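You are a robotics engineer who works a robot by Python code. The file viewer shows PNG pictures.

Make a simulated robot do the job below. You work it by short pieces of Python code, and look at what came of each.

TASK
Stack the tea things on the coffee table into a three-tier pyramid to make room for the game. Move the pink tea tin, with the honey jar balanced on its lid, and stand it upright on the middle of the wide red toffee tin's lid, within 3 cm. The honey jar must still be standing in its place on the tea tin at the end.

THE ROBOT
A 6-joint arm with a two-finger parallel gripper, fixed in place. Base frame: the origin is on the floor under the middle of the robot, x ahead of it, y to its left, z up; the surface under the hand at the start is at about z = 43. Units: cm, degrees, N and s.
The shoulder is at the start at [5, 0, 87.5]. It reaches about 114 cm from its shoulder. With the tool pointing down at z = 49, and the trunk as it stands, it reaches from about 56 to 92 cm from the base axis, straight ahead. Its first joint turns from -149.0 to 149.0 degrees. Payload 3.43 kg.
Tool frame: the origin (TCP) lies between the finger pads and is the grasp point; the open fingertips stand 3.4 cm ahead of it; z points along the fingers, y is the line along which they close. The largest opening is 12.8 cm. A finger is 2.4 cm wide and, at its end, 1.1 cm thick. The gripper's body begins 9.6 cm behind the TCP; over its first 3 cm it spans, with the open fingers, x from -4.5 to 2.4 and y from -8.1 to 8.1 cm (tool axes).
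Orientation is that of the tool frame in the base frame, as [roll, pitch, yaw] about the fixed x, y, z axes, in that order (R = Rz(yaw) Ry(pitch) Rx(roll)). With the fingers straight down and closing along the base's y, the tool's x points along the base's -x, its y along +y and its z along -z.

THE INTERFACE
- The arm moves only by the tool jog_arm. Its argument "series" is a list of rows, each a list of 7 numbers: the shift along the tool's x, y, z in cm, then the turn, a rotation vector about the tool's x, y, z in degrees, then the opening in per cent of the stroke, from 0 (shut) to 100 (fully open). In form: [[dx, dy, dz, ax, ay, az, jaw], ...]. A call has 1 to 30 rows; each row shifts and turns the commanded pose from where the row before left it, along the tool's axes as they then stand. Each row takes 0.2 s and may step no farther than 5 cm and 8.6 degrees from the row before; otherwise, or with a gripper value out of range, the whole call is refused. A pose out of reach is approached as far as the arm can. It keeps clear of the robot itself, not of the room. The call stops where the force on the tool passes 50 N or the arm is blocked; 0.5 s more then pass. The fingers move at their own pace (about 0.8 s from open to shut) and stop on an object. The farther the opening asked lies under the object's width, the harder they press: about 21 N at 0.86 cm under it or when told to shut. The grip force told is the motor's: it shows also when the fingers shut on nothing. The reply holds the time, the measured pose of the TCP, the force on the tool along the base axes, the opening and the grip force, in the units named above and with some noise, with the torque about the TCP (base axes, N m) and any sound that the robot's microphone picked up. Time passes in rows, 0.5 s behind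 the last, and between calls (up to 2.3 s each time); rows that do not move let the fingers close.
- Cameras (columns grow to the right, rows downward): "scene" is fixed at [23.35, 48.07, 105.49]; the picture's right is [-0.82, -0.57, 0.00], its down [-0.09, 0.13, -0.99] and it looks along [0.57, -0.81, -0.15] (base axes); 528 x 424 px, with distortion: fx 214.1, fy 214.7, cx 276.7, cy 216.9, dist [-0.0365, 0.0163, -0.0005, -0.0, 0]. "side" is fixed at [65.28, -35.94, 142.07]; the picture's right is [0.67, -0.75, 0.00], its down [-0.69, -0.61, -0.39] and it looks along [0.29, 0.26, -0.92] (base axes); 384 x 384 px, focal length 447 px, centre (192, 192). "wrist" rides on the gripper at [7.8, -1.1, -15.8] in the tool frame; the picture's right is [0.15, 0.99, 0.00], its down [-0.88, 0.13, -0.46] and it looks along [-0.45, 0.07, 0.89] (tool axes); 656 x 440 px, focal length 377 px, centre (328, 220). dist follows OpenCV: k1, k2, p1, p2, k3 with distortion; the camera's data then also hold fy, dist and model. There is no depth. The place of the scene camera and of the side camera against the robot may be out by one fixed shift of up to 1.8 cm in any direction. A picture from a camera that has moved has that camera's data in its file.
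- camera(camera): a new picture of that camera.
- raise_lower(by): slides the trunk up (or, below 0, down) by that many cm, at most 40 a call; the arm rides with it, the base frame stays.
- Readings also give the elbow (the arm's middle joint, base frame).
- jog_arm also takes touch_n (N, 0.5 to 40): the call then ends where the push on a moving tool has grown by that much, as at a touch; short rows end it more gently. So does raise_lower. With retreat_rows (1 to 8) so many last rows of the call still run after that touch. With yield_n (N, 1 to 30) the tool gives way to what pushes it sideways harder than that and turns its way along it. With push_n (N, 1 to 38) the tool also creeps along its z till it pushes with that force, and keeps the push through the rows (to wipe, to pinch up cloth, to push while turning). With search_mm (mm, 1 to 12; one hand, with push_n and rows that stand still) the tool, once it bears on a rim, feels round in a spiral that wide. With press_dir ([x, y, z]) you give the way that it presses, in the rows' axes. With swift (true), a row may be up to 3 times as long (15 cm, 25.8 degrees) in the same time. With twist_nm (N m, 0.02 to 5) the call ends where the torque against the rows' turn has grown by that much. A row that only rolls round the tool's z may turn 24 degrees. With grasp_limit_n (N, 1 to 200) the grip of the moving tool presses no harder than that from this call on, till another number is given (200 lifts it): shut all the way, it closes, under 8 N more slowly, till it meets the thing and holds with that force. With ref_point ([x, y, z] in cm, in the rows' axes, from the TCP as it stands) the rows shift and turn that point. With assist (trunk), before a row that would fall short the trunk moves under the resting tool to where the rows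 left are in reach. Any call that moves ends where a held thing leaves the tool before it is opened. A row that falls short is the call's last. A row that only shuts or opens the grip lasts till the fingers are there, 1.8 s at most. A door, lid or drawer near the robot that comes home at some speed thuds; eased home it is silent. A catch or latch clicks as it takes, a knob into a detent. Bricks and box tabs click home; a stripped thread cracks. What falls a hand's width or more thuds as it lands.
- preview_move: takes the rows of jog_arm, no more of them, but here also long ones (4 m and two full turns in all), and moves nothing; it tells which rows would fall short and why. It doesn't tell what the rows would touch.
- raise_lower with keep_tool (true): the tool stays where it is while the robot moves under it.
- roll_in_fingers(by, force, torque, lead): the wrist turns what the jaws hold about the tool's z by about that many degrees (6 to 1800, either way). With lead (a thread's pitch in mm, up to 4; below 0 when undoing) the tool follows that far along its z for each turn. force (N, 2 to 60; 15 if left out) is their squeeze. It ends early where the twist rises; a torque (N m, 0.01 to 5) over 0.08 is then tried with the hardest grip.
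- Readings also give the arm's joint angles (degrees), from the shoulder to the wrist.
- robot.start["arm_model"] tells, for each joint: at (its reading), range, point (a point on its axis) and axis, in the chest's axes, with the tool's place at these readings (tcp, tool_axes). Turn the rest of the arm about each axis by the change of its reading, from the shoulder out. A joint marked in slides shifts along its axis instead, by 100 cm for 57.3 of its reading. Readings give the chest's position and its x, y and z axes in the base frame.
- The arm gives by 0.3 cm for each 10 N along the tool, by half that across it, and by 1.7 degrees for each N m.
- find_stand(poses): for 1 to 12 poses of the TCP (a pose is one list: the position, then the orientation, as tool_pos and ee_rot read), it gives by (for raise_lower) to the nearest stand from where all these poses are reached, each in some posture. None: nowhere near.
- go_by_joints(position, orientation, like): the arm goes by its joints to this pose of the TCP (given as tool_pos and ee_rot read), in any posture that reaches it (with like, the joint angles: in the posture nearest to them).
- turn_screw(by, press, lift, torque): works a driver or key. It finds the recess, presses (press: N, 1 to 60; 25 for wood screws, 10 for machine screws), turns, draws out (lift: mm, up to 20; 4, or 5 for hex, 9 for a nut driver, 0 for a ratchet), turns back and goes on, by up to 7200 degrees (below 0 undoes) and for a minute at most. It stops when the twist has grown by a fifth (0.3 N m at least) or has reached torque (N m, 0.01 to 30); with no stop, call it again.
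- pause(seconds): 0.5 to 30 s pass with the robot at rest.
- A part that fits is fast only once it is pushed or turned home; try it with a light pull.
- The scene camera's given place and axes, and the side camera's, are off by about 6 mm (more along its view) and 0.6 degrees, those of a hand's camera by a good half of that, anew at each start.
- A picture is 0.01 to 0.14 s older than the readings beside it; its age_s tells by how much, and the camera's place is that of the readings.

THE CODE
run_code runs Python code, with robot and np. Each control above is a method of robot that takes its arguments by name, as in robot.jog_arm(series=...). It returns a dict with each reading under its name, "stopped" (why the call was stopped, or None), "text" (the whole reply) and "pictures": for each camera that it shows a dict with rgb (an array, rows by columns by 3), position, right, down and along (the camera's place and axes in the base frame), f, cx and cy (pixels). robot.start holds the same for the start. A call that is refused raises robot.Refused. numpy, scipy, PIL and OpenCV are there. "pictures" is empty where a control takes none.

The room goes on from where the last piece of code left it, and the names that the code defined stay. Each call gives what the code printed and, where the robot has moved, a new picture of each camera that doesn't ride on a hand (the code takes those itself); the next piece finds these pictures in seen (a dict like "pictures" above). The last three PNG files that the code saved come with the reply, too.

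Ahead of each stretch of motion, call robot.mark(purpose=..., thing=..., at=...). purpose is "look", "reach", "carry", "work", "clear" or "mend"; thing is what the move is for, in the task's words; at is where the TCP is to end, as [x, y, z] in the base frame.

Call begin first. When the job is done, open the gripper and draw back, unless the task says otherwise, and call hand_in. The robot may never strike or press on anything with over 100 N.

Request:
begin()

```text
The code runs in /workdir/runs/start0.
time_s: 0.0
tool_pos: [65.41, -20.28, 75.02]
ee_rot: [180.0, 0.0, -179.9]
wrist_force: [0.0, -0.6, -0.1]
torque: [0.03, 0.0, -0.01]
opening: 12.8
grasp_force: 0.0
joint angles: [18.5, 100.8, 0.0, 7.4, 0.0, -100.8, -18.5]
elbow: [56.31, -17.2, 97.98]
trunk travel left (down, up): [-35.0, 36.0]
chest position: [0.03, 0.05, 87.43]
chest axes: [[1.0, -0.0002, 0.0001], [0.0002, 1.0, 0.0], [-0.0001, 0.0, 1.0]]
at 0 s; pictures: scene, side
```

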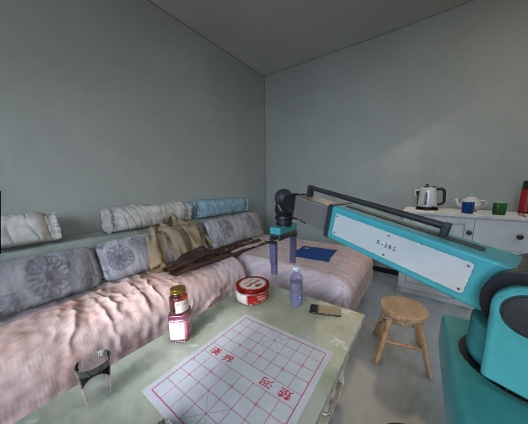

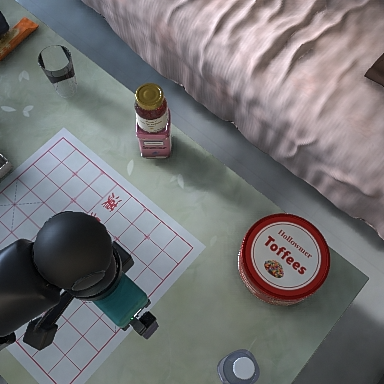

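```python
from PIL import Image
import cv2
print(robot.start.keys())
print(robot.start['arm_model'])
for k,p in robot.start['pictures'].items():
    print(k,{a:b for a,b in p.items() if a!='rgb'})
w=robot.camera(camera='wrist')
print(w['text'])
W0=w['pictures']['wrist']
print({a:b for a,b in W0.items() if a!='rgb'})
def save(name,rgb,s=1,box=None):
    im=Image.fromarray(np.asarray(rgb).astype(np.uint8))
    if box: im=im.crop(box)
    im=im.resize((int(im.width*s),int(im.height*s)),Image.BICUBIC)
    im.save(name)
S0=robot.start['pictures']['scene'];D0=robot.start['pictures']['side']
save('w.png',W0['rgb'],2)
save('sc.png',S0['rgb'],5,(130,240,350,400))
save('sd.png',D0['rgb'],3)
```

```text
dict_keys(['stopped', 'text', 'time_s', 'tool_pos', 'ee_rot', 'wrist_force', 'torque', 'opening', 'grasp_force', 'joint angles', 'elbow', 'trunk travel left (down, up)', 'chest position', 'chest axes', 'pictures', 'arm_model'])
{'at': [18.5, 100.78, 0.0, 7.37, 0.0, -100.78, -18.49], 'range': [[-147.0, 147.0], [38.0, 138.0], [0.0, 0.0], [0.0, 22.0], [-164.0, 164.0], [-115.0, 115.0], [-172.0, 172.0]], 'point': [[5.01, 0.0, -12.99], [5.01, 0.0, 0.01], [42.27, -12.47, 7.49], [56.12, -17.1, 10.27], [56.12, -17.1, 10.27], [65.43, -20.21, 12.14], [65.43, -20.21, 5.64]], 'axis': [[-0.0001, 0.0, -1.0], [-0.3172, -0.9483, 0.0], [0.0, 0.0, 0.0], [0.9316, -0.3116, 0.187], [0.9316, -0.3116, 0.187], [-0.3172, -0.9483, 0.0001], [-0.0001, -0.0001, -1.0]], 'slides': [False, False, False, True, False, False, False], 'tcp': [65.43, -20.21, -12.46], 'tool_axes': [[-1.0, 0.0002, 0.0001], [0.0002, 1.0, -0.0001], [-0.0001, -0.0001, -1.0]]}
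scene {'position': array([ 23.35,  48.07, 105.49]), 'right': array([-0.82  , -0.5723,  0.    ]), 'down': array([-0.0877,  0.1257, -0.9882]), 'along': array([ 0.5655, -0.8103, -0.1533]), 'f': 214.1, 'cx': 276.7, 'cy': 216.9, 'fy': 214.7, 'dist': array([-0.0365,  0.0163, -0.0005, -0.    ,  0.    ]), 'model': 'radial', 'age_s': 0.021}
wrist {'position': array([ 57.65, -21.36,  90.98]), 'right': array([-1.454e-01,  9.894e-01,  1.000e-04]), 'down': array([0.8807, 0.1293, 0.4559]), 'along': array([ 0.451 ,  0.0664, -0.8901]), 'f': 376.7, 'cx': 328.0, 'cy': 220.0, 'age_s': 0.038}
side {'position': array([ 65.28, -35.94, 142.07]), 'right': array([ 0.6666, -0.7454,  0.    ]), 'down': array([-0.6863, -0.6138, -0.3903]), 'along': array([ 0.2909,  0.2602, -0.9207]), 'f': 447.2, 'cx': 192.0, 'cy': 192.0, 'age_s': 0.038}
taken
{'position': array([ 57.65, -21.36,  90.98]), 'right': array([-1.454e-01,  9.894e-01,  1.000e-04]), 'down': array([0.8807, 0.1293, 0.4559]), 'along': array([ 0.451 ,  0.0664, -0.8901]), 'f': 376.7, 'cx': 328.0, 'cy': 220.0, 'age_s': 0.038}
at 0 s; pictures: w.png, sc.png, sd.png
```

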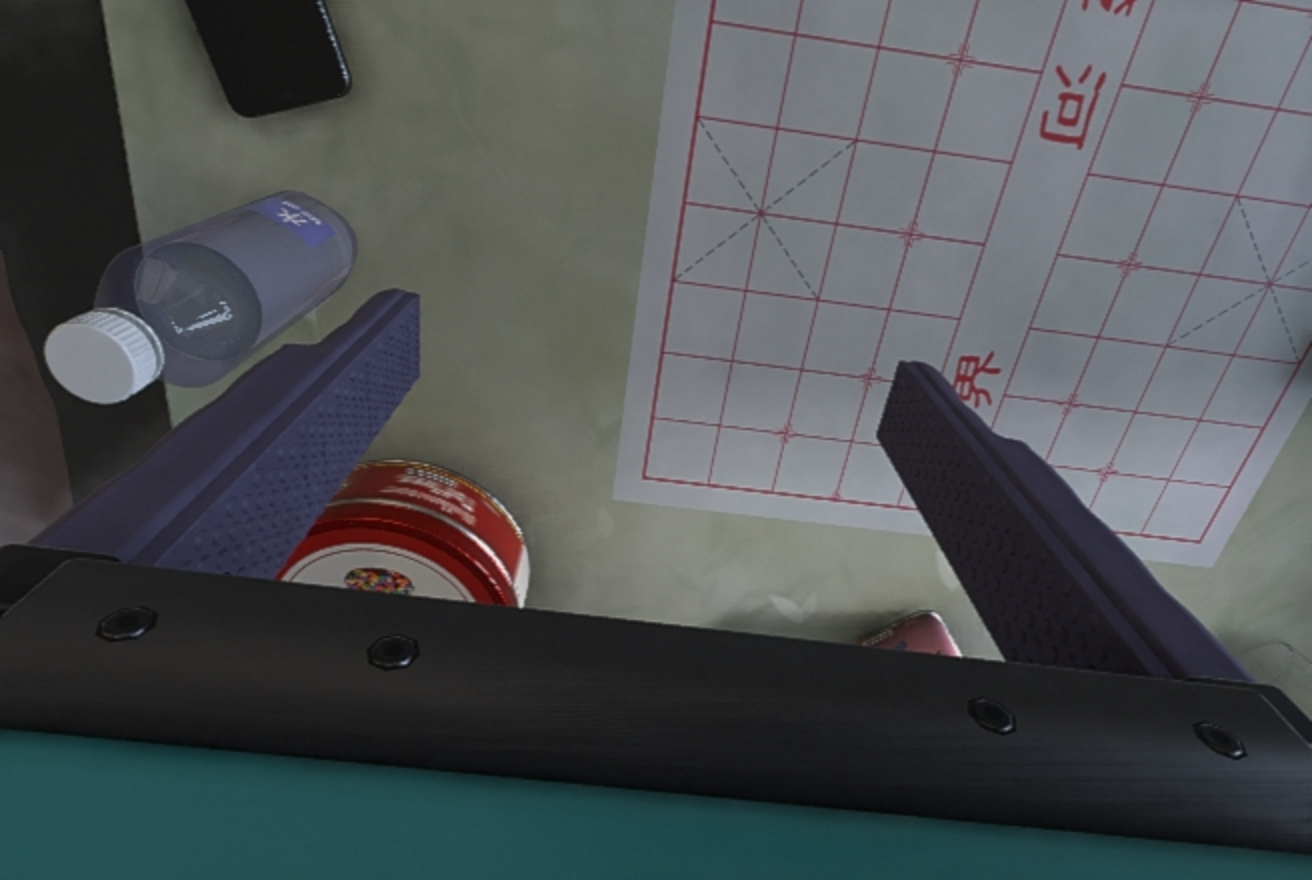

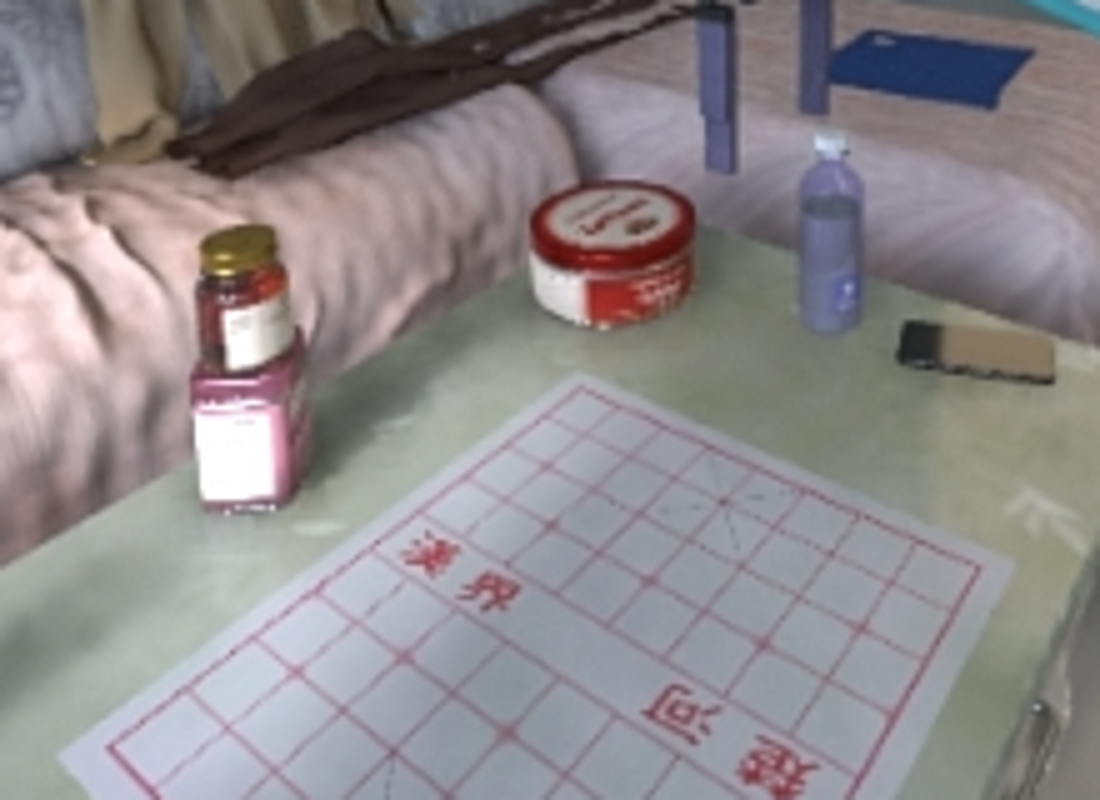

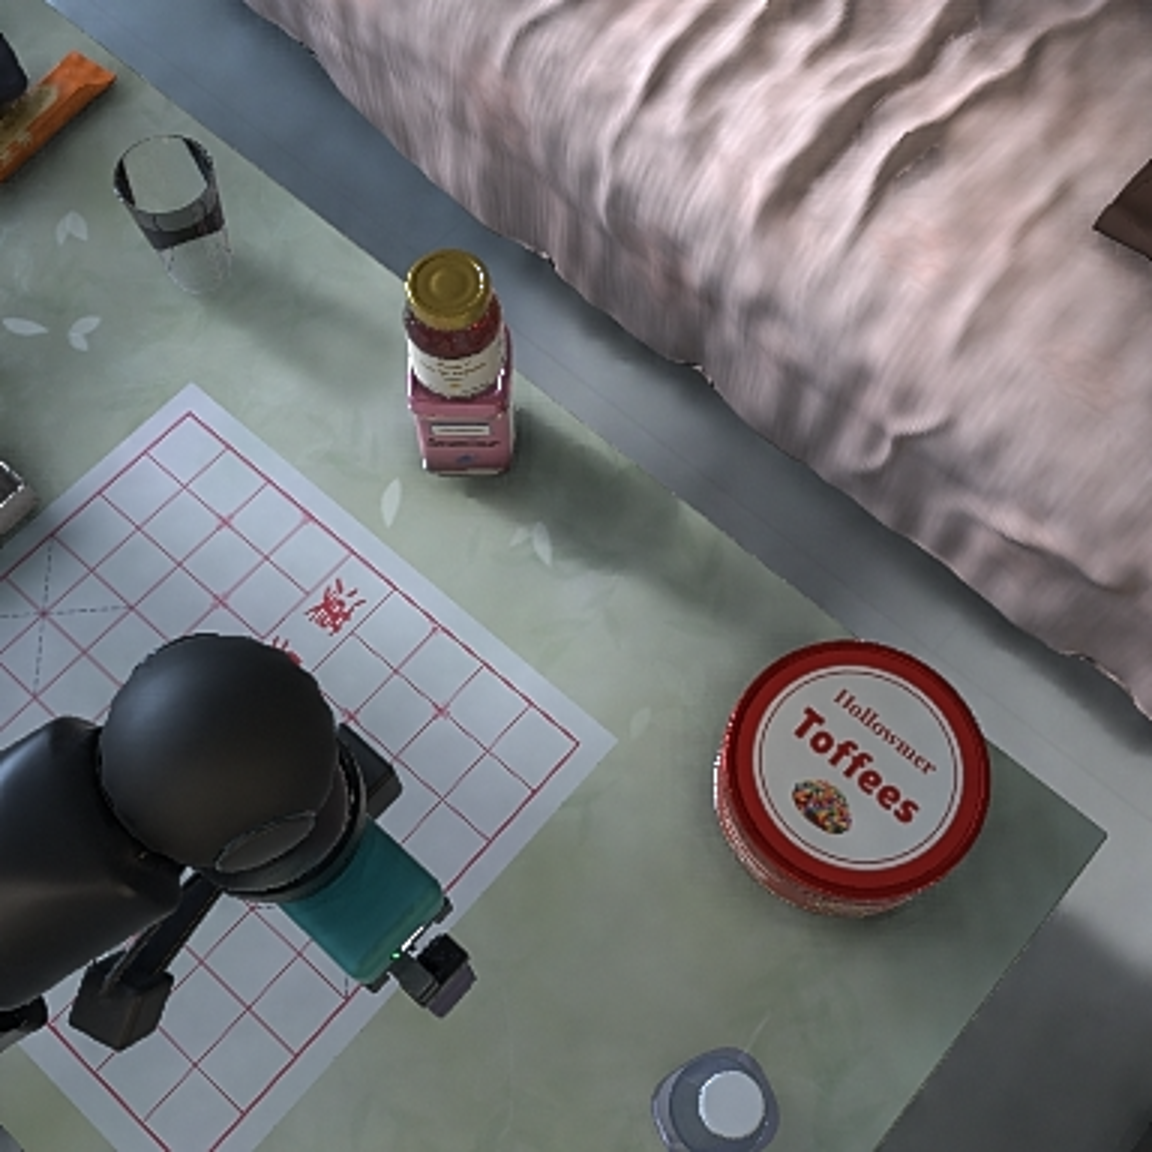

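```python
def avg(cam,n=6):
    ps=[robot.camera(camera=cam)['pictures'][cam] for _ in range(n)]
    p=dict(ps[-1]); p['rgb']=np.mean([q['rgb'].astype(float) for q in ps],0)
    return p
S0=avg('scene');D0=avg('side');W0=avg('wrist',3)
from PIL import ImageDraw
def zoom(name,p,box,s,gamma=1.0,step=10,pts=None,lines=None):
    rgb=np.clip(255*(np.asarray(p['rgb'],float)/255)**gamma,0,255)
    im=Image.fromarray(rgb.astype(np.uint8)).crop(box)
    im=im.resize((int(im.width*s),int(im.height*s)),Image.LANCZOS)
    d=ImageDraw.Draw(im)
    for x in range((box[0]//step+1)*step,box[2],step):
        X=(x-box[0]+.5)*s; d.line([(X,0),(X,8)],fill=(255,255,0)); d.text((X+2,8),str(x),fill=(255,255,0))
    for y in range((box[1]//step+1)*step,box[3],step):
        Y=(y-box[1]+.5)*s; d.line([(0,Y),(8,Y)],fill=(255,255,0)); d.text((10,Y-5),str(y),fill=(255,255,0))
    if pts is not None:
        for u,v in pts:
            X=(u-box[0]+.5)*s;Y=(v-box[1]+.5)*s
            d.ellipse([X-2,Y-2,X+2,Y+2],fill=(0,255,255))
    if lines is not None:
        for L in lines:
            d.line([((u-box[0]+.5)*s,(v-box[1]+.5)*s) for u,v in L],fill=(0,255,255))
    im.save(name)
zoom('a.png',S0,(150,275,210,355),12)
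zoom('b.png',D0,(115,70,195,170),10,0.8)
zoom('c.png',S0,(225,260,315,320),11)
```

```text
at 0 s; pictures: a.png, b.png, c.png
```

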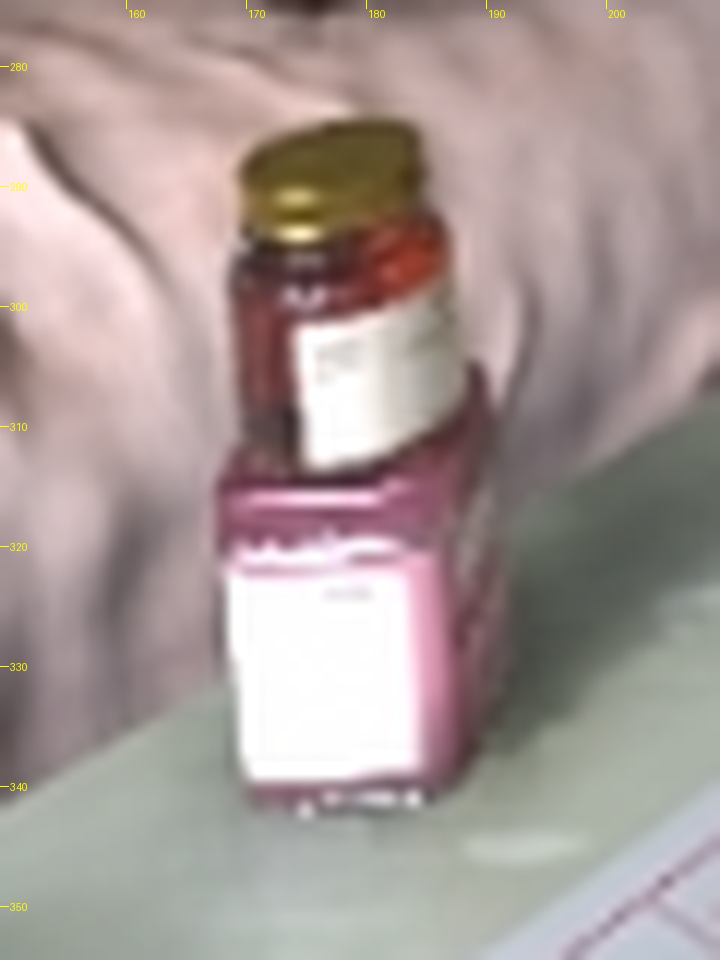

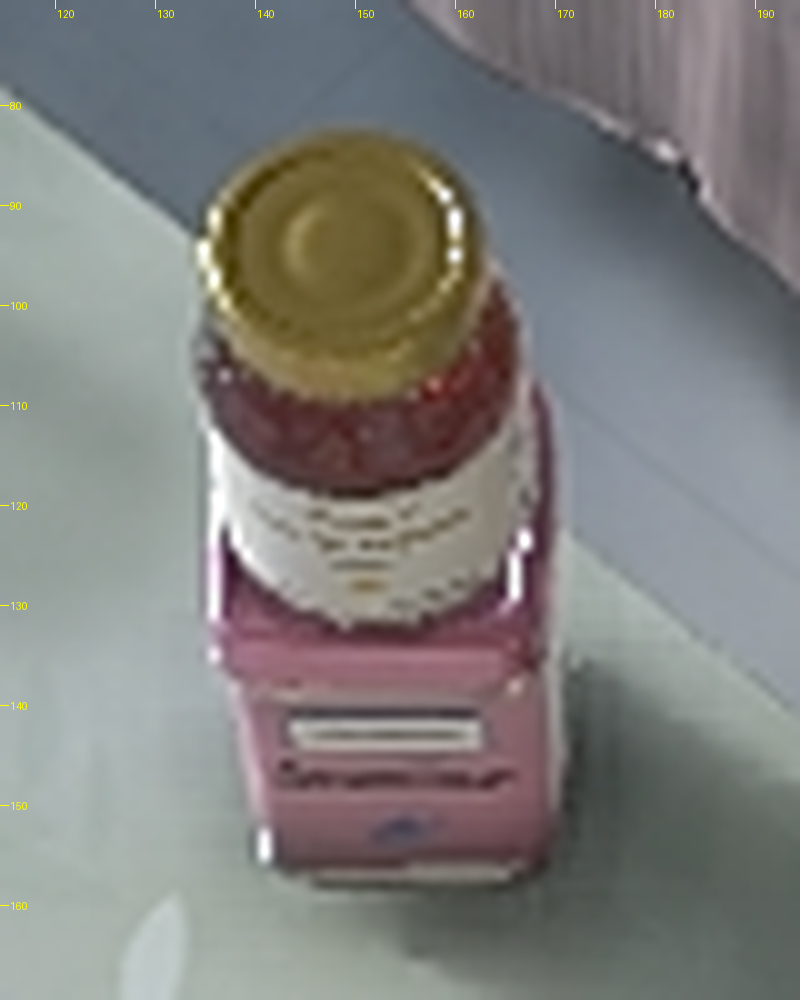

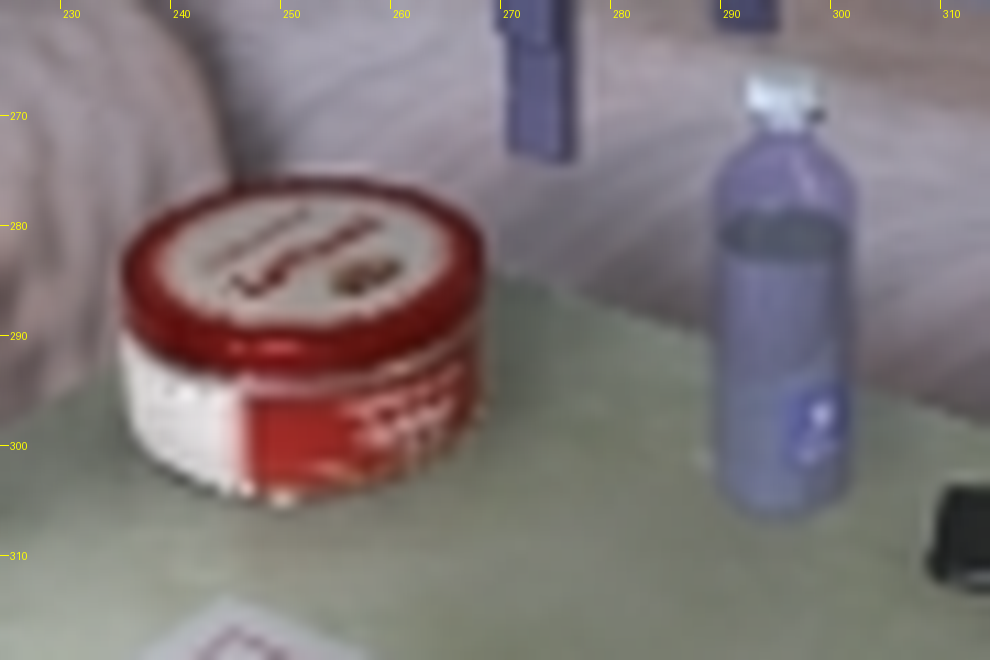

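```python
from scipy.spatial.transform import Rotation as Rot
from scipy.optimize import least_squares
def ray(p,u,v):
    x=(u-p['cx'])/p['f']; y=(v-p['cy'])/p.get('fy',p['f'])
    if 'dist' in p:
        q=cv2.undistortPoints(np.array([[[x,y]]],float),np.eye(3),np.array(p['dist'],float))[0,0]; x,y=q
    d=p['along']+x*p['right']+y*p['down']
    return np.array(p['position'],float),d/np.linalg.norm(d)
def proj(p,P):
    P=np.atleast_2d(P)-p['position']
    z=P@p['along'];x=P@p['right']/z;y=P@p['down']/z
    if 'dist' in p:
        k1,k2,p1,p2,k3=p['dist'];r2=x*x+y*y;k=1+k1*r2+k2*r2**2+k3*r2**3
        x,y=x*k+2*p1*x*y+p2*(r2+2*x*x),y*k+p1*(r2+2*y*y)+2*p2*x*y
    return np.c_[p['cx']+p['f']*x,p['cy']+p.get('fy',p['f'])*y]
def onz(p,u,v,z):
    o,d=ray(p,u,v);return o+d*(z-o[2])/d[2]
def tri(*obs):
    A=np.zeros((3,3));b=np.zeros(3);rs=[ray(*o) for o in obs]
    for o,d in rs:
        M=np.eye(3)-np.outer(d,d);A+=M;b+=M@o
    P=np.linalg.solve(A,b)
    return P.round(2),[round(np.linalg.norm(np.cross(P-o,d)),2) for o,d in rs]
print('jar top',tri((S0,177,287.8),(D0,148.7,94)))
print('toffee top',tri((S0,252.2,282.6),(D0,286,254.7)))
print('bottle cap',tri((S0,295.7,267),(D0,243.5,367.6),(W0,48,179)))
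print('board c1',tri((S0,246,316.6),(D0,192.5,247.5),(W0,321.5,238.7)))
print('board c2',tri((S0,151.3,389),(D0,63,137.3),(W0,600,270.5)))
for n,a in dict(c1=[(S0,246,316.6),(D0,192.5,247.5),(W0,321.5,238.7)],c2=[(S0,151.3,389),(D0,63,137.3),(W0,600,270.5)]).items():
    print(n,[onz(*q,43).round(2) for q in a])
print('tin bottom front edge (side)',onz(D0,141,157,43),onz(D0,169,157,43))
print('tin bottom (scene)',onz(S0,170,342,43),onz(S0,187,341.5,43),onz(S0,191.5,332,43))
zoom('a.png',S0,(130,300,345,424),6)
zoom('b.png',D0,(0,110,220,384),4)
zoom('c.png',W0,(290,0,656,340),3.4,step=20)
```

```text
jar top (array([99.75,  6.8 , 65.51]), [np.float64(0.07), np.float64(0.07)])
toffee top (array([ 96.47, -34.1 ,  52.32]), [np.float64(0.43), np.float64(0.43)])
bottle cap (array([ 72.25, -40.63,  64.36]), [np.float64(1.31), np.float64(0.19), np.float64(1.39)])
board c1 (array([ 85.73, -17.81,  44.49]), [np.float64(0.94), np.float64(0.45), np.float64(1.34)])
board c2 (array([85.25, 25.07, 44.06]), [np.float64(0.62), np.float64(0.79), np.float64(1.28)])
c1 [array([ 88.56, -19.75,  43.  ]), array([ 86.39, -17.21,  43.  ]), array([ 85.15, -18.28,  43.  ])]
c2 [array([87.22, 24.39, 43.  ]), array([86.  , 26.51, 43.  ]), array([84.51, 24.84, 43.  ])]
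tin bottom front edge (side) [95.1730744   7.82654386 43.        ] [99.8182156   2.63229206 43.        ]
tin bottom (scene) [101.89369727  10.39356332  43.        ] [96.59717633  6.23897222 43.        ] [100.13017375   1.8416527   43.        ]
at 0 s; pictures: a.png, b.png, c.png
```

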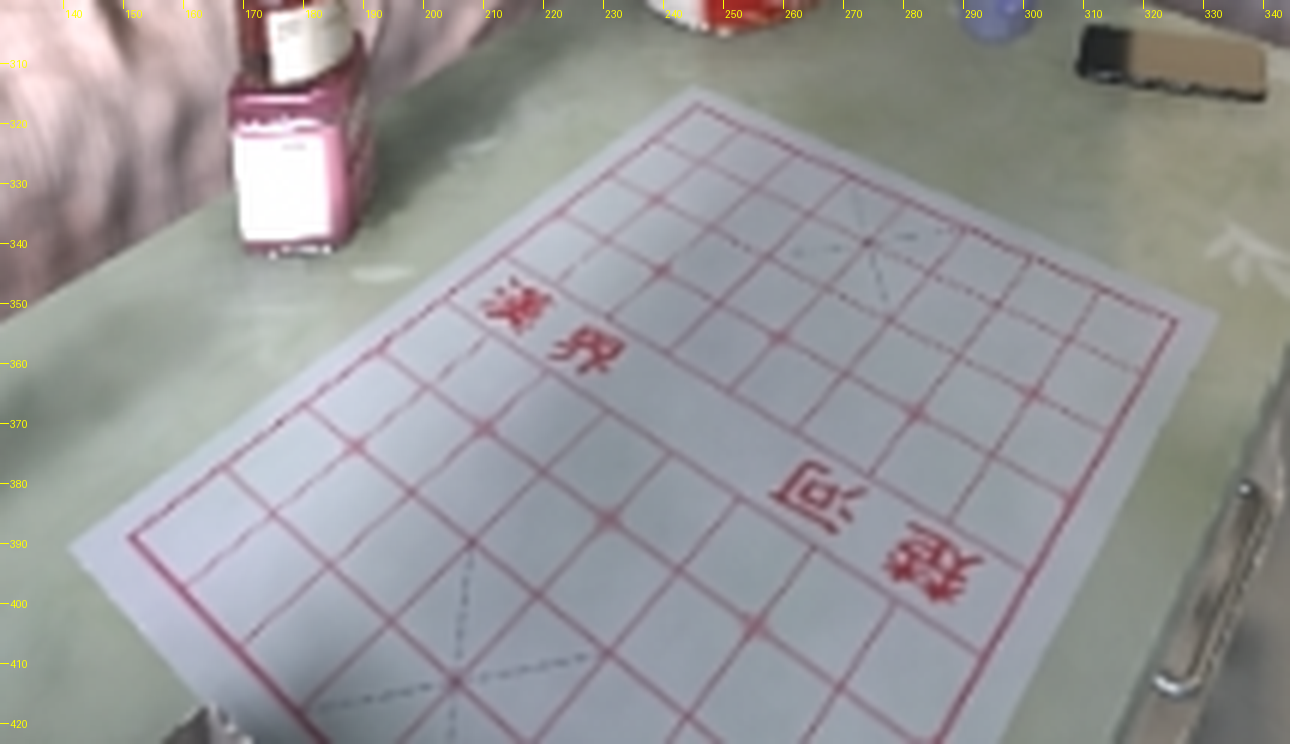

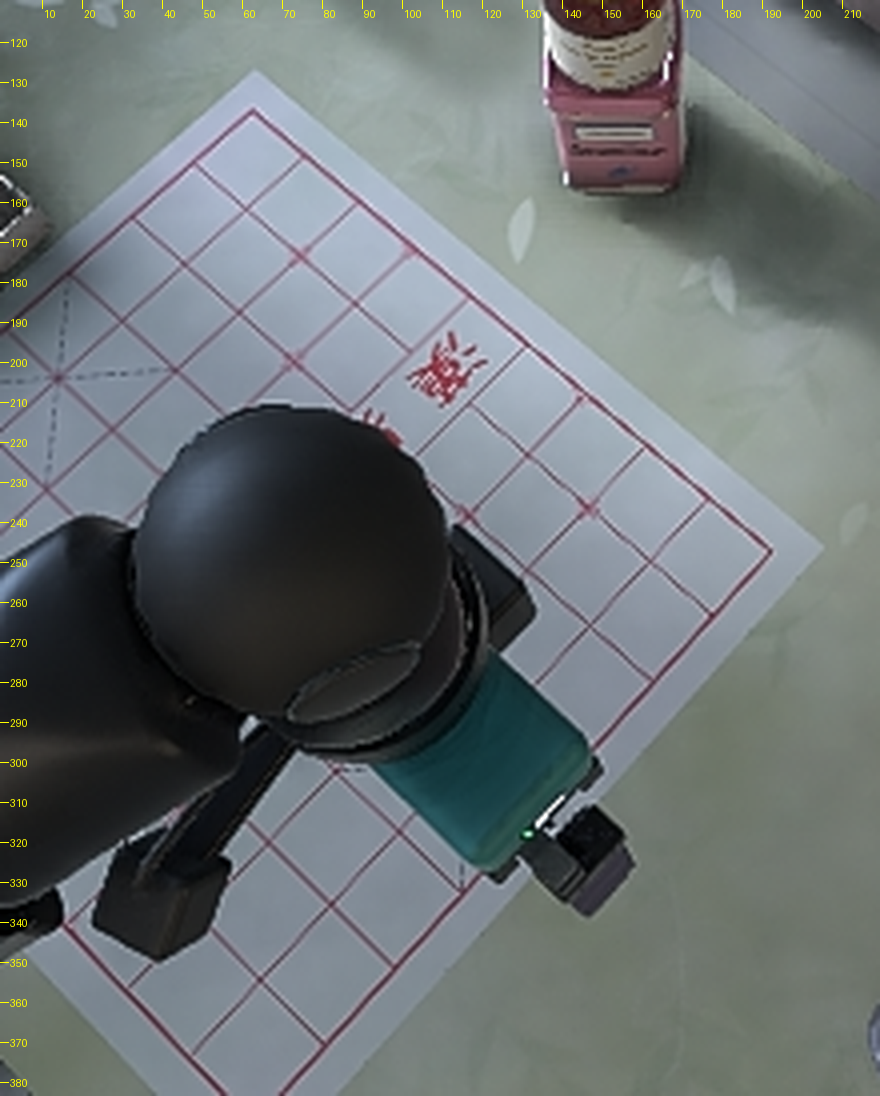

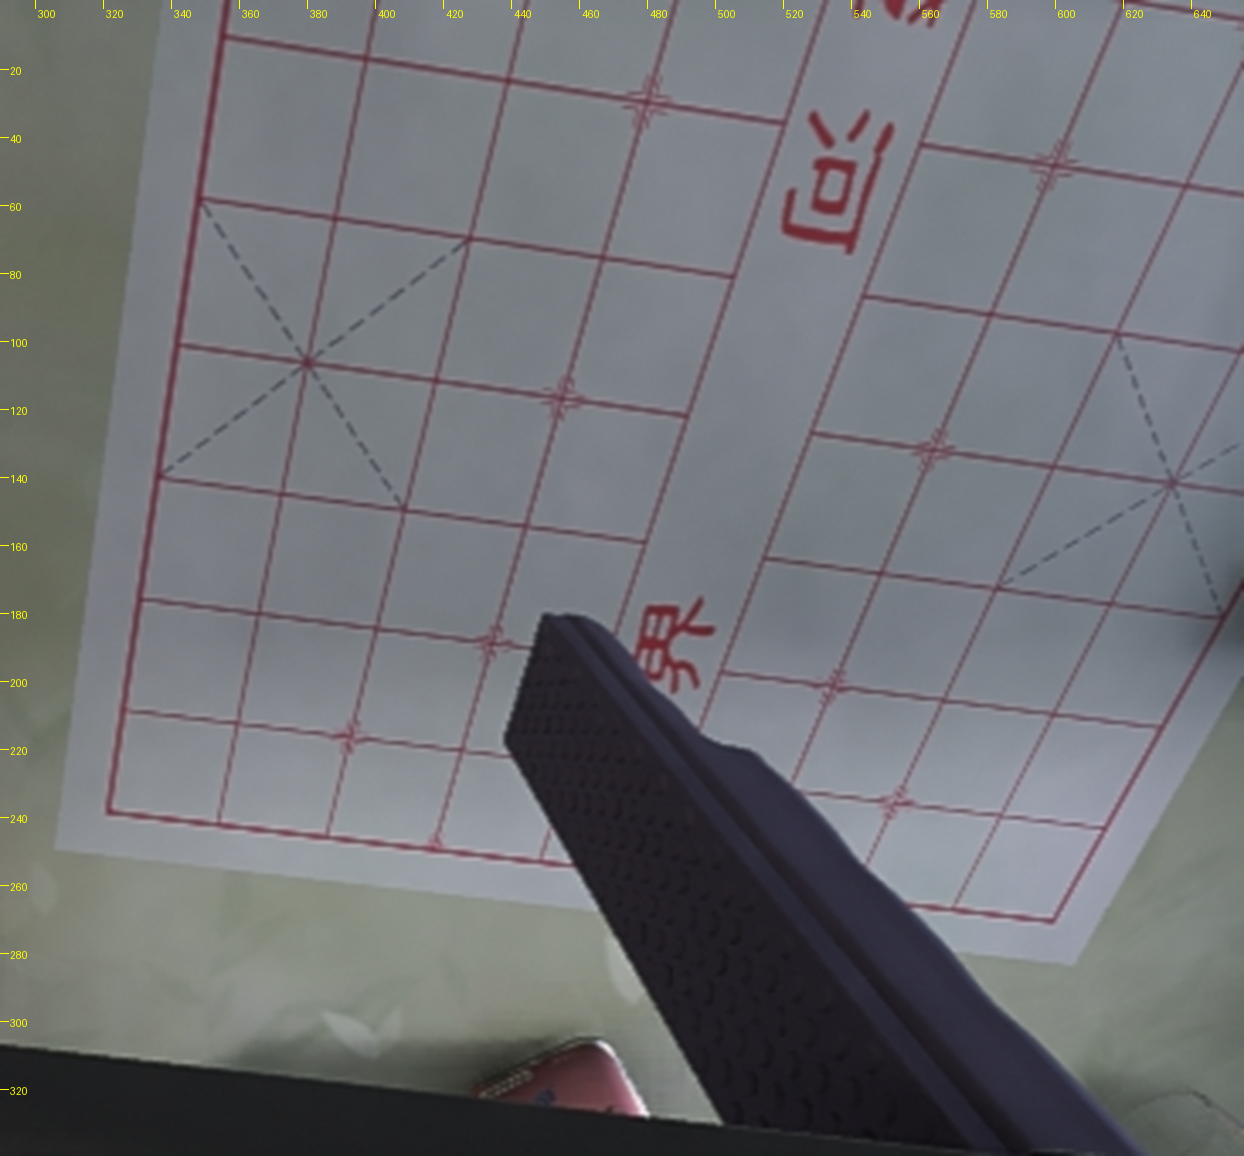

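```python
wp={(0,0):(107,812),(0,9):(1054,921),(1,2):(350,737),(1,7):(896,802),(2,3):(491,644),(2,6):(834,686),(4,1):(308,362),(4,3):(562,399),(4,6):(935,451),(4,8):(1172,483),(6,3):(649,102),(6,6):(1054,165),(6,0):(223,36),(5,0):(201,199),(3,0):(159,477)}
wp={k:(290+x/3.4-.5,y/3.4-.5) for k,(x,y) in wp.items()}
sp={(0,0):(698,103),(0,9):(130,538),(8,0):(1177,320),(2,3):(661,272),(1,2):(657,200),(1,7):(355,446),(2,6):(484,429),(4,1):(869,242),(4,3):(780,338),(4,6):(608,519),(4,8):(456,683),(6,3):(917,413),(6,6):(755,625),(7,2):(1035,395),(8,3):(1070,498)}
sp={k:(130+x/6-.5,300+y/6-.5) for k,(x,y) in sp.items()}
dp={(0,0):(772,551),(0,9):(252,110),(1,2):(589,509),(1,7):(301,256),(2,3):(468,515),(2,6):(294,361),(4,8):(58,378),(8,3):(65,926),(7,1):(260,979)}
dp={k:(x/4-.5,110+y/4-.5) for k,(x,y) in dp.items()}
for n,p,q in (('w',W0,wp),('s',S0,sp),('d',D0,dp)):
    print(n,{k:tuple(onz(p,*v,43)[:2].round(1).tolist()) for k,v in q.items()})
zoom('a.png',S0,(255,180,325,285),10)
zoom('b.png',W0,(150,120,250,230),8)
zoom('c.png',W0,(410,150,510,260),8,0.7)
T0=np.array(robot.start['tool_pos']);R0=Rot.from_euler('xyz',robot.start['ee_rot'],degrees=True).as_matrix()
tips=[T0+R0@np.array([x,y,3.4]) for y in (-6.4,6.4) for x in (-1.2,1.2)]
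print(np.array(tips),proj(W0,tips),proj(S0,tips),proj(D0,tips))
```

```text
w {(0, 0): (85.1, -18.4), (0, 9): (84.5, 24.8), (1, 2): (80.0, -8.8), (1, 7): (79.7, 15.1), (2, 3): (75.1, -4.1), (2, 6): (74.9, 10.3), (4, 1): (65.3, -13.7), (4, 3): (65.3, -4.2), (4, 6): (65.1, 10.3), (4, 8): (64.9, 19.7), (6, 3): (55.4, -4.2), (6, 6): (55.2, 10.1), (6, 0): (55.5, -18.6), (5, 0): (60.5, -18.5), (3, 0): (70.3, -18.4)}
s {(0, 0): (88.6, -19.7), (0, 9): (87.2, 24.4), (8, 0): (48.6, -20.3), (2, 3): (78.0, -4.8), (1, 2): (83.2, -9.6), (1, 7): (82.6, 14.6), (2, 6): (77.7, 9.7), (4, 1): (68.5, -14.9), (4, 3): (68.1, -5.0), (4, 6): (67.9, 9.5), (4, 8): (67.5, 19.2), (6, 3): (58.2, -5.3), (6, 6): (58.0, 9.2), (7, 2): (53.3, -10.3), (8, 3): (48.6, -5.5)}
d {(0, 0): (86.4, -17.2), (0, 9): (86.0, 26.7), (1, 2): (81.3, -7.6), (1, 7): (81.1, 16.7), (2, 3): (76.3, -2.7), (2, 6): (76.1, 11.9), (4, 8): (66.0, 21.6), (8, 3): (46.4, -3.0), (7, 1): (51.5, -12.6)}
[[ 66.62116827 -26.67789586  71.62      ]
 [ 64.22117193 -26.68208465  71.62      ]
 [ 66.59882807 -13.87791535  71.62      ]
 [ 64.19883173 -13.88210414  71.62      ]] [[209.76391477 190.96389698]
 [209.85868142 149.2423011 ]
 [433.5704982  220.38842342]
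 [445.37718596 181.9013106 ]] [[293.97271849 265.03981843]
 [298.96622675 266.26630059]
 [276.66993018 275.58191275]
 [282.02736162 277.15609843]] [[152.27915994 330.07312101]
 [141.2012156  342.53183861]
 [ 93.9392157  274.20991359]
 [ 82.80478355 285.52369245]]
at 0 s; pictures: a.png, b.png, c.png
```

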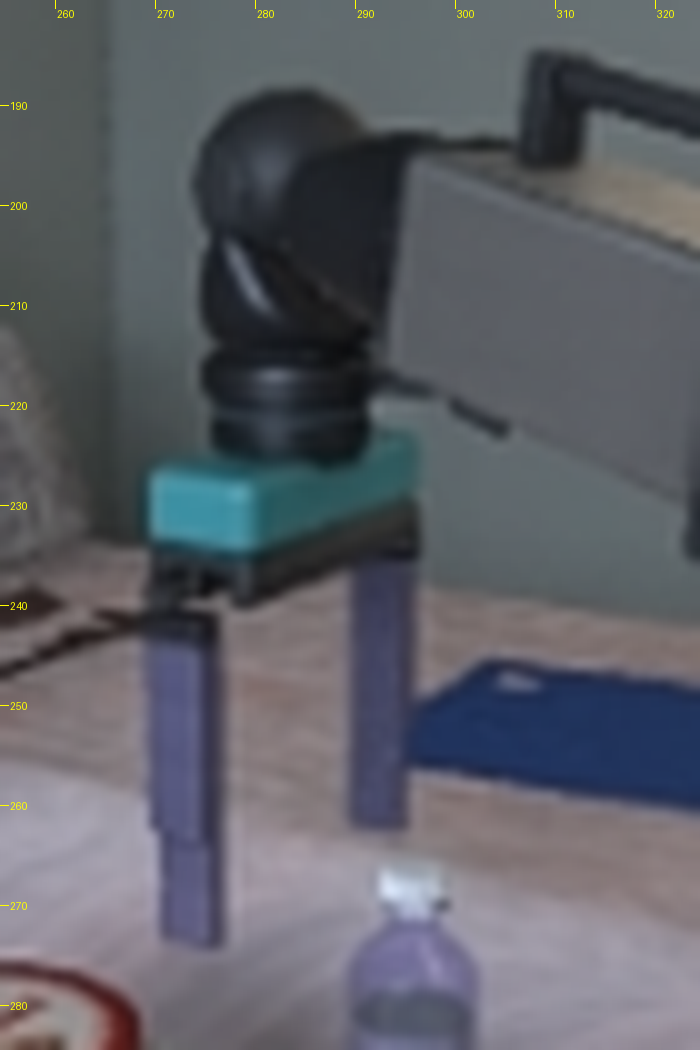

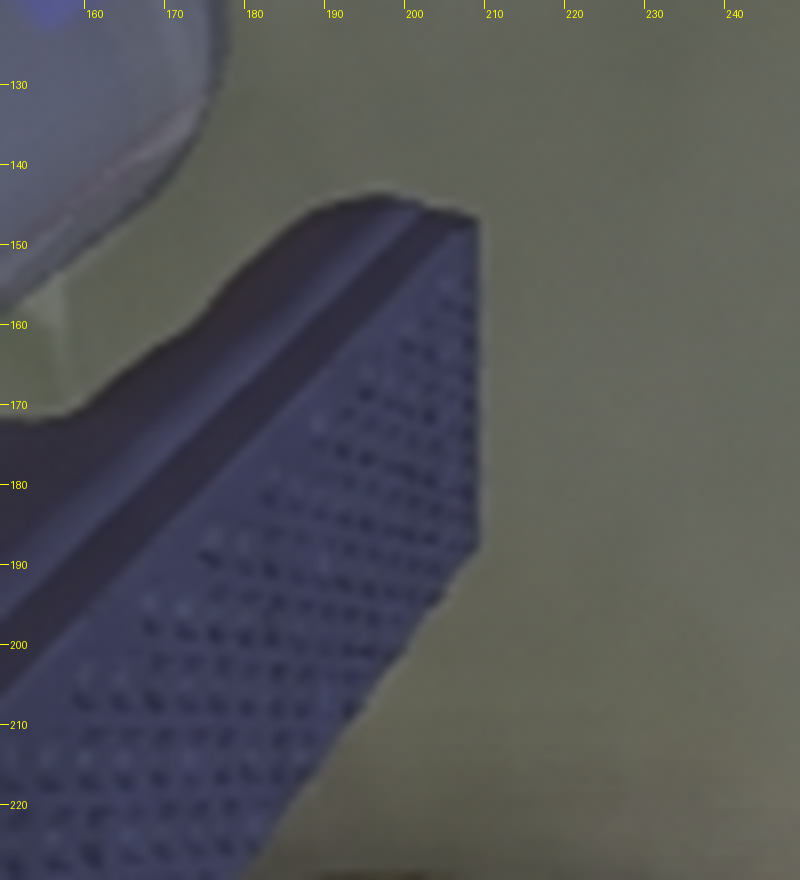

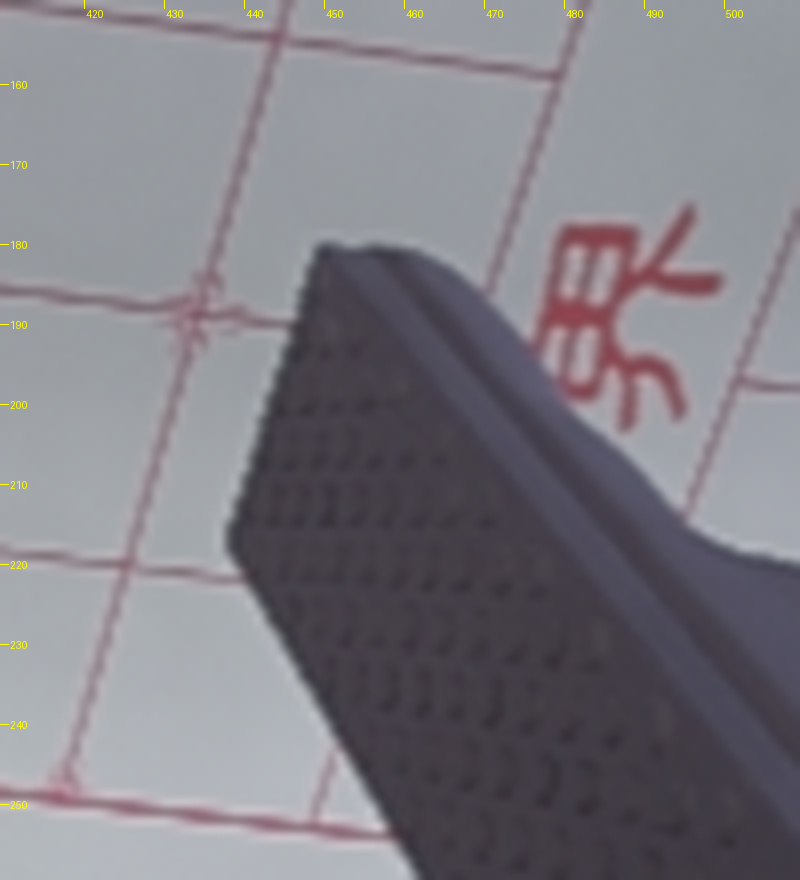

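```python
def adj(p,dv):
    q=dict(p);R=Rot.from_rotvec(np.radians(dv[3:6])).as_matrix()
    q['position']=p['position']+dv[:3]
    for k in ('right','down','along'): q[k]=R@p[k]
    return q
ball=np.array([65.42,-20.25,99.58])
print(proj(S0,ball),proj(D0,ball))
tipsW=np.array([(209.3,188),(209.3,146.7),(437.8,217.5),(449.2,179.8)])
tipsS_P=[T0+R0@np.array([x,y,3.4]) for x,y in ((-1.2,-6.4),(1.2,-6.4),(-1.2,7.5),(1.2,7.0))]
tipsS=np.array([(289.6,262),(295,262.6),(270.5,273.5),(276.5,274.3)])
extra={'jar':[('s',177,287.8),('d',148.7,94)],'tof':[('s',252.2,282.6),('d',286,254.7)],'cap':[('s',295.7,266.7),('d',243.5,367.6),('w',47.5,179)]}
def unpack(x):
    sh=x[18:21]
    C={'w':adj(W0,x[0:6]),'s':adj(S0,x[6:12]+np.r_[sh,0,0,0]),'d':adj(D0,x[12:18]+np.r_[sh,0,0,0])}
    return C
def res(x):
    C=unpack(x);bx,by,bz,th,a,b=x[21:27]
    ex=np.array([-np.cos(th),-np.sin(th),0])*a;ey=np.array([-np.sin(th),np.cos(th),0])*b
    r=[]
    for n,q in (('w',wp),('s',sp),('d',dp)):
        P=np.array([[bx,by,bz]+i*ex+j*ey for i,j in q])
        r+=list(((proj(C[n],P)-np.array(list(q.values())))/0.4).ravel())
    r+=list(((proj(C['w'],tips)-tipsW)/1.5).ravel())
    r+=list(((proj(C['s'],tipsS_P)-tipsS)/0.8).ravel())
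    r+=list(((proj(C['s'],ball)-[283.3,197.5])/1.0).ravel())
    r+=list(((proj(C['d'],ball)-[72.5,250.3])/2).ravel())
    for i,(k,o) in enumerate(extra.items()):
        for n,u,v in o: r+=list(((proj(C[n],x[27+3*i:30+3*i])-[u,v])/0.8).ravel())
    r+=list(x[0:3]/0.25)+list(x[3:6]/0.3)+list(x[6:9]/0.5)+list(x[9:12]/0.5)+list(x[12:15]/0.5)+list(x[15:18]/0.5)+list(x[18:21]/1.0)
    r.append((bz-43)/0.6)
    return np.array(r)
x0=np.r_[np.zeros(21),85,-18,43,0,4.9,4.8,99,7,65,96,-34,52,72,-40,64]
sol=least_squares(res,x0);x=sol.x
np.set_printoptions(suppress=True,precision=2,linewidth=150)
print(x[:18].reshape(3,6),x[18:21],x[21:27],x[27:].reshape(3,3),sep='\n');print(sol.cost,len(sol.fun));print(sol.fun)
print(np.sqrt(np.diag(np.linalg.inv(sol.jac.T@sol.jac))))
C=unpack(x);XB=x.copy()
```

```text
[[289.00442708 199.64026832]] [[ 72.01946049 262.913254  ]]
[[ 0.2  -0.13 -0.23  0.21 -0.18 -0.04]
 [-0.45  0.13  0.35  0.44 -0.06 -0.51]
 [ 0.15 -0.12 -0.53 -0.43 -0.17 -0.  ]]
[-1.2   0.03 -0.76]
[ 85.3  -18.28  43.07   0.01   4.9    4.78]
[[ 98.84   6.01  64.32]
 [ 95.44 -35.08  50.75]
 [ 71.51 -41.44  63.19]]
20.311452243273468 134
[ 1.28 -0.24 -0.56 -0.03  0.54  0.07 -0.13  0.77  1.44 -0.49 -0.5   0.34 -0.12  0.46  0.82 -0.48 -0.95 -0.57  0.69  0.52 -0.79  0.11  0.48  0.46
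  0.1  -0.11 -1.3  -0.77 -0.71  0.26 -0.54  1.16  0.18 -0.46 -0.54  0.51  0.21 -0.66  0.18 -0.17 -0.06  0.42 -0.22 -0.43  0.06  0.21  0.12 -0.51
  0.12  0.1  -0.28 -0.2  -0.16 -0.22  0.13  0.58 -0.84 -0.68  1.87  0.73 -0.33  0.64  0.39  0.22 -0.46 -1.13 -0.69 -0.29 -0.3   0.67  0.16 -0.02
  0.25 -0.32  0.24 -0.09  0.71  0.22  0.35  0.3   0.37 -0.48 -0.77  0.27 -0.27 -0.65 -0.22 -0.25 -0.86  0.43 -0.22 -0.5  -0.18 -0.22  0.41 -0.44
  0.17 -0.44 -0.2  -0.14  0.    0.13  0.09  0.03  0.01 -0.03  0.57  0.19 -0.11  0.44  0.1   0.29  0.78 -0.51 -0.92  0.69 -0.6  -0.12 -0.89  0.26
  0.69  0.89 -0.12 -1.02  0.3  -0.24 -1.07 -0.85 -0.34 -0.   -1.2   0.03 -0.76  0.12]
[0.07 0.07 0.1  0.13 0.14 0.19 0.4  0.43 0.38 0.19 0.19 0.21 0.39 0.41 0.38 0.15 0.16 0.2  0.39 0.39 0.43 0.18 0.09 0.25 0.   0.03 0.03 0.31 0.26
 0.33 0.35 0.22 0.58 0.15 0.19 0.25]
at 0 s; pictures: none, as the robot has not moved
```

```python
Cs,Cd,Cw=C['s'],C['d'],C['w']
ZT=43.05
def rsq(c,yaw,a,b,z,r=0.8,n=6):
    pts=[]
    for k,(sx,sy) in enumerate(((1,1),(-1,1),(-1,-1),(1,-1))):
        for t in np.linspace(0,np.pi/2,n)+k*np.pi/2:
            pts.append([sx*(a/2-r)+r*np.cos(t),sy*(b/2-r)+r*np.sin(t)])
    pts.append(pts[0]);pts=np.array(pts);y=np.radians(yaw)
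    Rm=np.array([[np.cos(y),-np.sin(y)],[np.sin(y),np.cos(y)]])
    return np.c_[pts@Rm.T+c[:2],np.full(len(pts),z)]
def circ(c,r,z):
    t=np.linspace(0,2*np.pi,50);return np.c_[c[0]+r*np.cos(t),c[1]+r*np.sin(t),np.full(50,z)]
print('side bottom',onz(Cd,141,157,ZT),onz(Cd,169,156.5,ZT))
print('scene bottom',onz(Cs,170,342,ZT),onz(Cs,187,341.5,ZT),onz(Cs,191.5,332,ZT))
print('wrist bottom',onz(Cw,429,318,ZT),onz(Cw,462,305,ZT),onz(Cw,467,305,ZT))
print('top near corner',tri((Cs,185.5,316),(Cd,136.5,133.5)))
def model(c,yaw,a,b,h,jr=3.2,jh=64.3):
    return [rsq(c,yaw,a,b,ZT),rsq(c,yaw,a,b,ZT+h),circ(c,2.7,jh),circ(c,jr,ZT+h)]
M=model(np.array([98.9,6.1]),41,7.2,7.2,11.3)
zoom('a.png',Cs,(150,275,210,355),12,lines=[proj(Cs,m) for m in M])
zoom('b.png',Cd,(115,70,195,170),10,0.8,lines=[proj(Cd,m) for m in M])
zoom('c.png',Cw,(410,280,500,340),10,0.7,lines=[proj(Cw,m) for m in M])
```

```text
side bottom [93.94  6.32 43.05] [98.63  1.32 43.05]
scene bottom [99.15 10.75 43.05] [93.83  6.71 43.05] [97.25  2.35 43.05]
wrist bottom [97.82  1.35 43.05] [94.41  5.9  43.05] [94.3   6.7  43.05]
top near corner (array([94.05,  6.33, 54.02]), [np.float64(0.11), np.float64(0.11)])
at 0 s; pictures: a.png, b.png, c.png
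```

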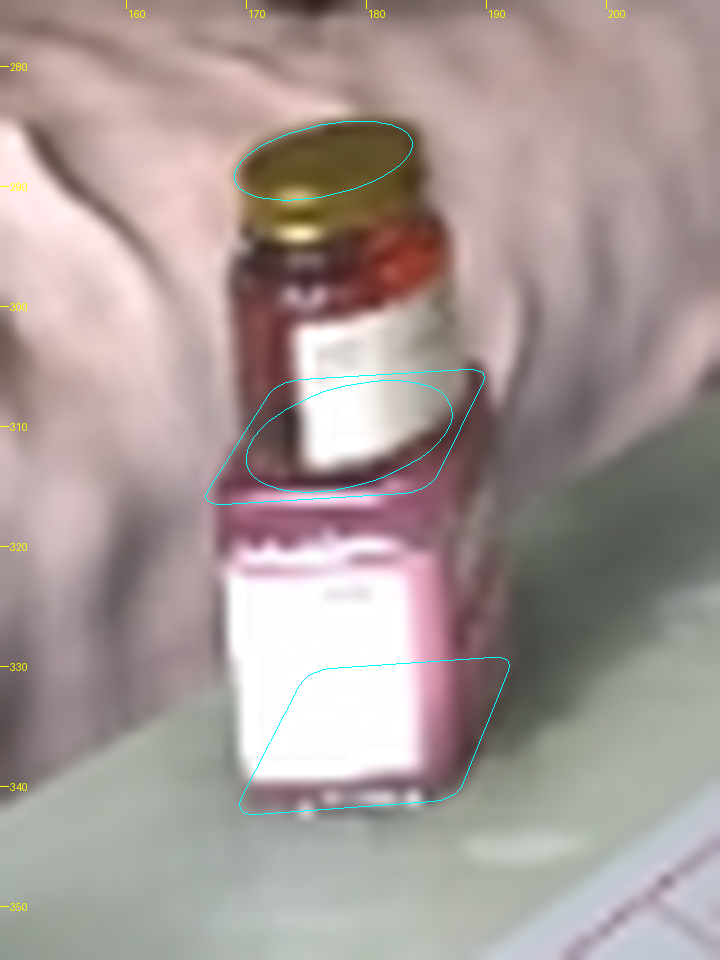

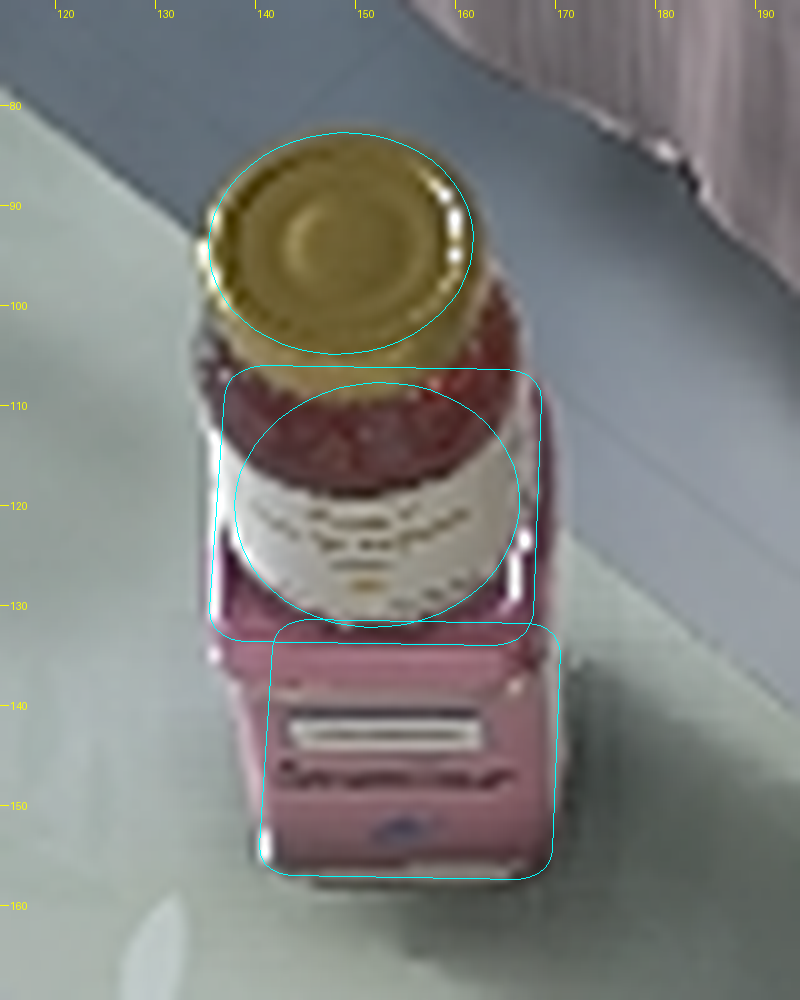

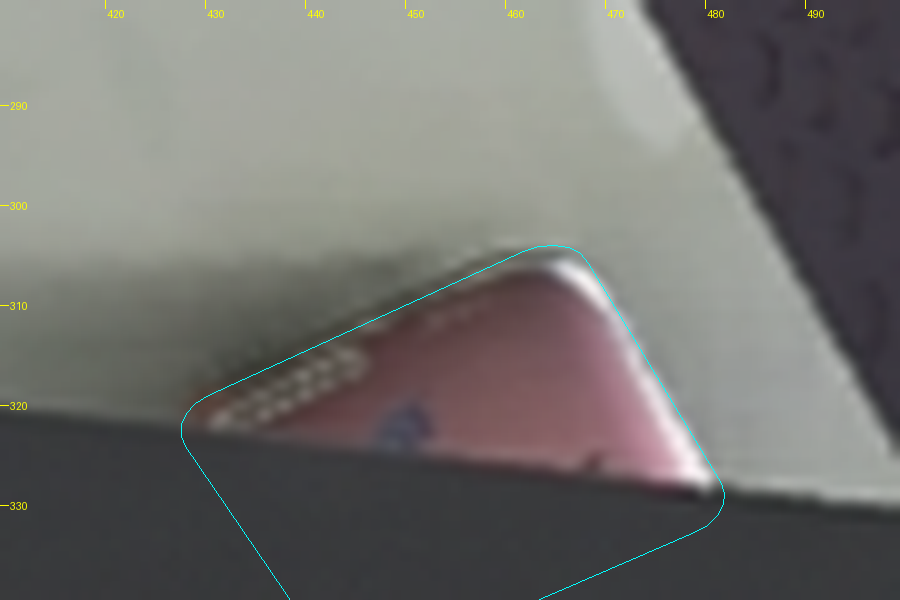

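```python
tc=np.array([95.44,-35.08])
M=[circ(tc,8.6,50.75),circ(tc,8.4,ZT),circ(tc,0.3,50.75)]
zoom('a.png',Cd,(225,200,345,320),7,0.8,lines=[proj(Cd,m) for m in M])
zoom('b.png',Cs,(40,255,320,424),4.5,lines=[proj(Cs,m) for m in M])
zoom('c.png',Cd,(0,0,130,200),5,0.8)
print('glass top',tri((Cd,55,58),(Cs,93,360)),'bottom',onz(Cd,65.7,88,ZT),onz(Cs,97,395,ZT))
print('thing',onz(Cd,12,166,ZT),onz(Cs,163,420,ZT+3))
def Rtool(head,tilt):
    h,t=np.radians([head,tilt])
    z=np.array([np.cos(h)*np.cos(t),np.sin(h)*np.cos(t),-np.sin(t)])
    y=np.array([-np.sin(h),np.cos(h),0]);return np.c_[np.cross(y,z),y,z]
def pose(r): return np.array(r['tool_pos'],float),Rot.from_euler('xyz',r['ee_rot'],degrees=True).as_matrix()
def rows(p0,Ra,ps,Rs,jaws):
    out=[];p=p0;R=Ra
    for q,Q,j in zip(ps,Rs,jaws):
        out.append([*(R.T@(q-p)).tolist(),*np.degrees(Rot.from_matrix(R.T@Q).as_rotvec()).tolist(),float(j)]);p,R=q,Q
    return out
RG=Rtool(-49,30);PG=np.array([98.9,6.0,48.6]);PP=PG-11*RG[:,2]
PD=np.array([95.44,-35.08,48.6+7.7])
ps=[PP,PG,PG+[0,0,11],PD+[0,0,3.3],PD,PD-11*RG[:,2]]
print(robot.preview_move(series=rows(T0,R0,ps,[RG]*6,[100]*6))['text'])
print(robot.find_stand(poses=[[*p.tolist(),*Rot.from_matrix(RG).as_euler('xyz',degrees=True).tolist()] for p in ps])['text'])
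```

```text
glass top (array([95.42, 34.52, 55.25]), [np.float64(0.01), np.float64(0.01)]) bottom [95.26 35.16 43.05] [96.38 34.65 43.05]
thing [71.29 27.8  43.05] [70.77 28.15 46.05]
every row is in reach
by: -20.0
at 0 s; pictures: scene, side, a.png, b.png, c.png
```

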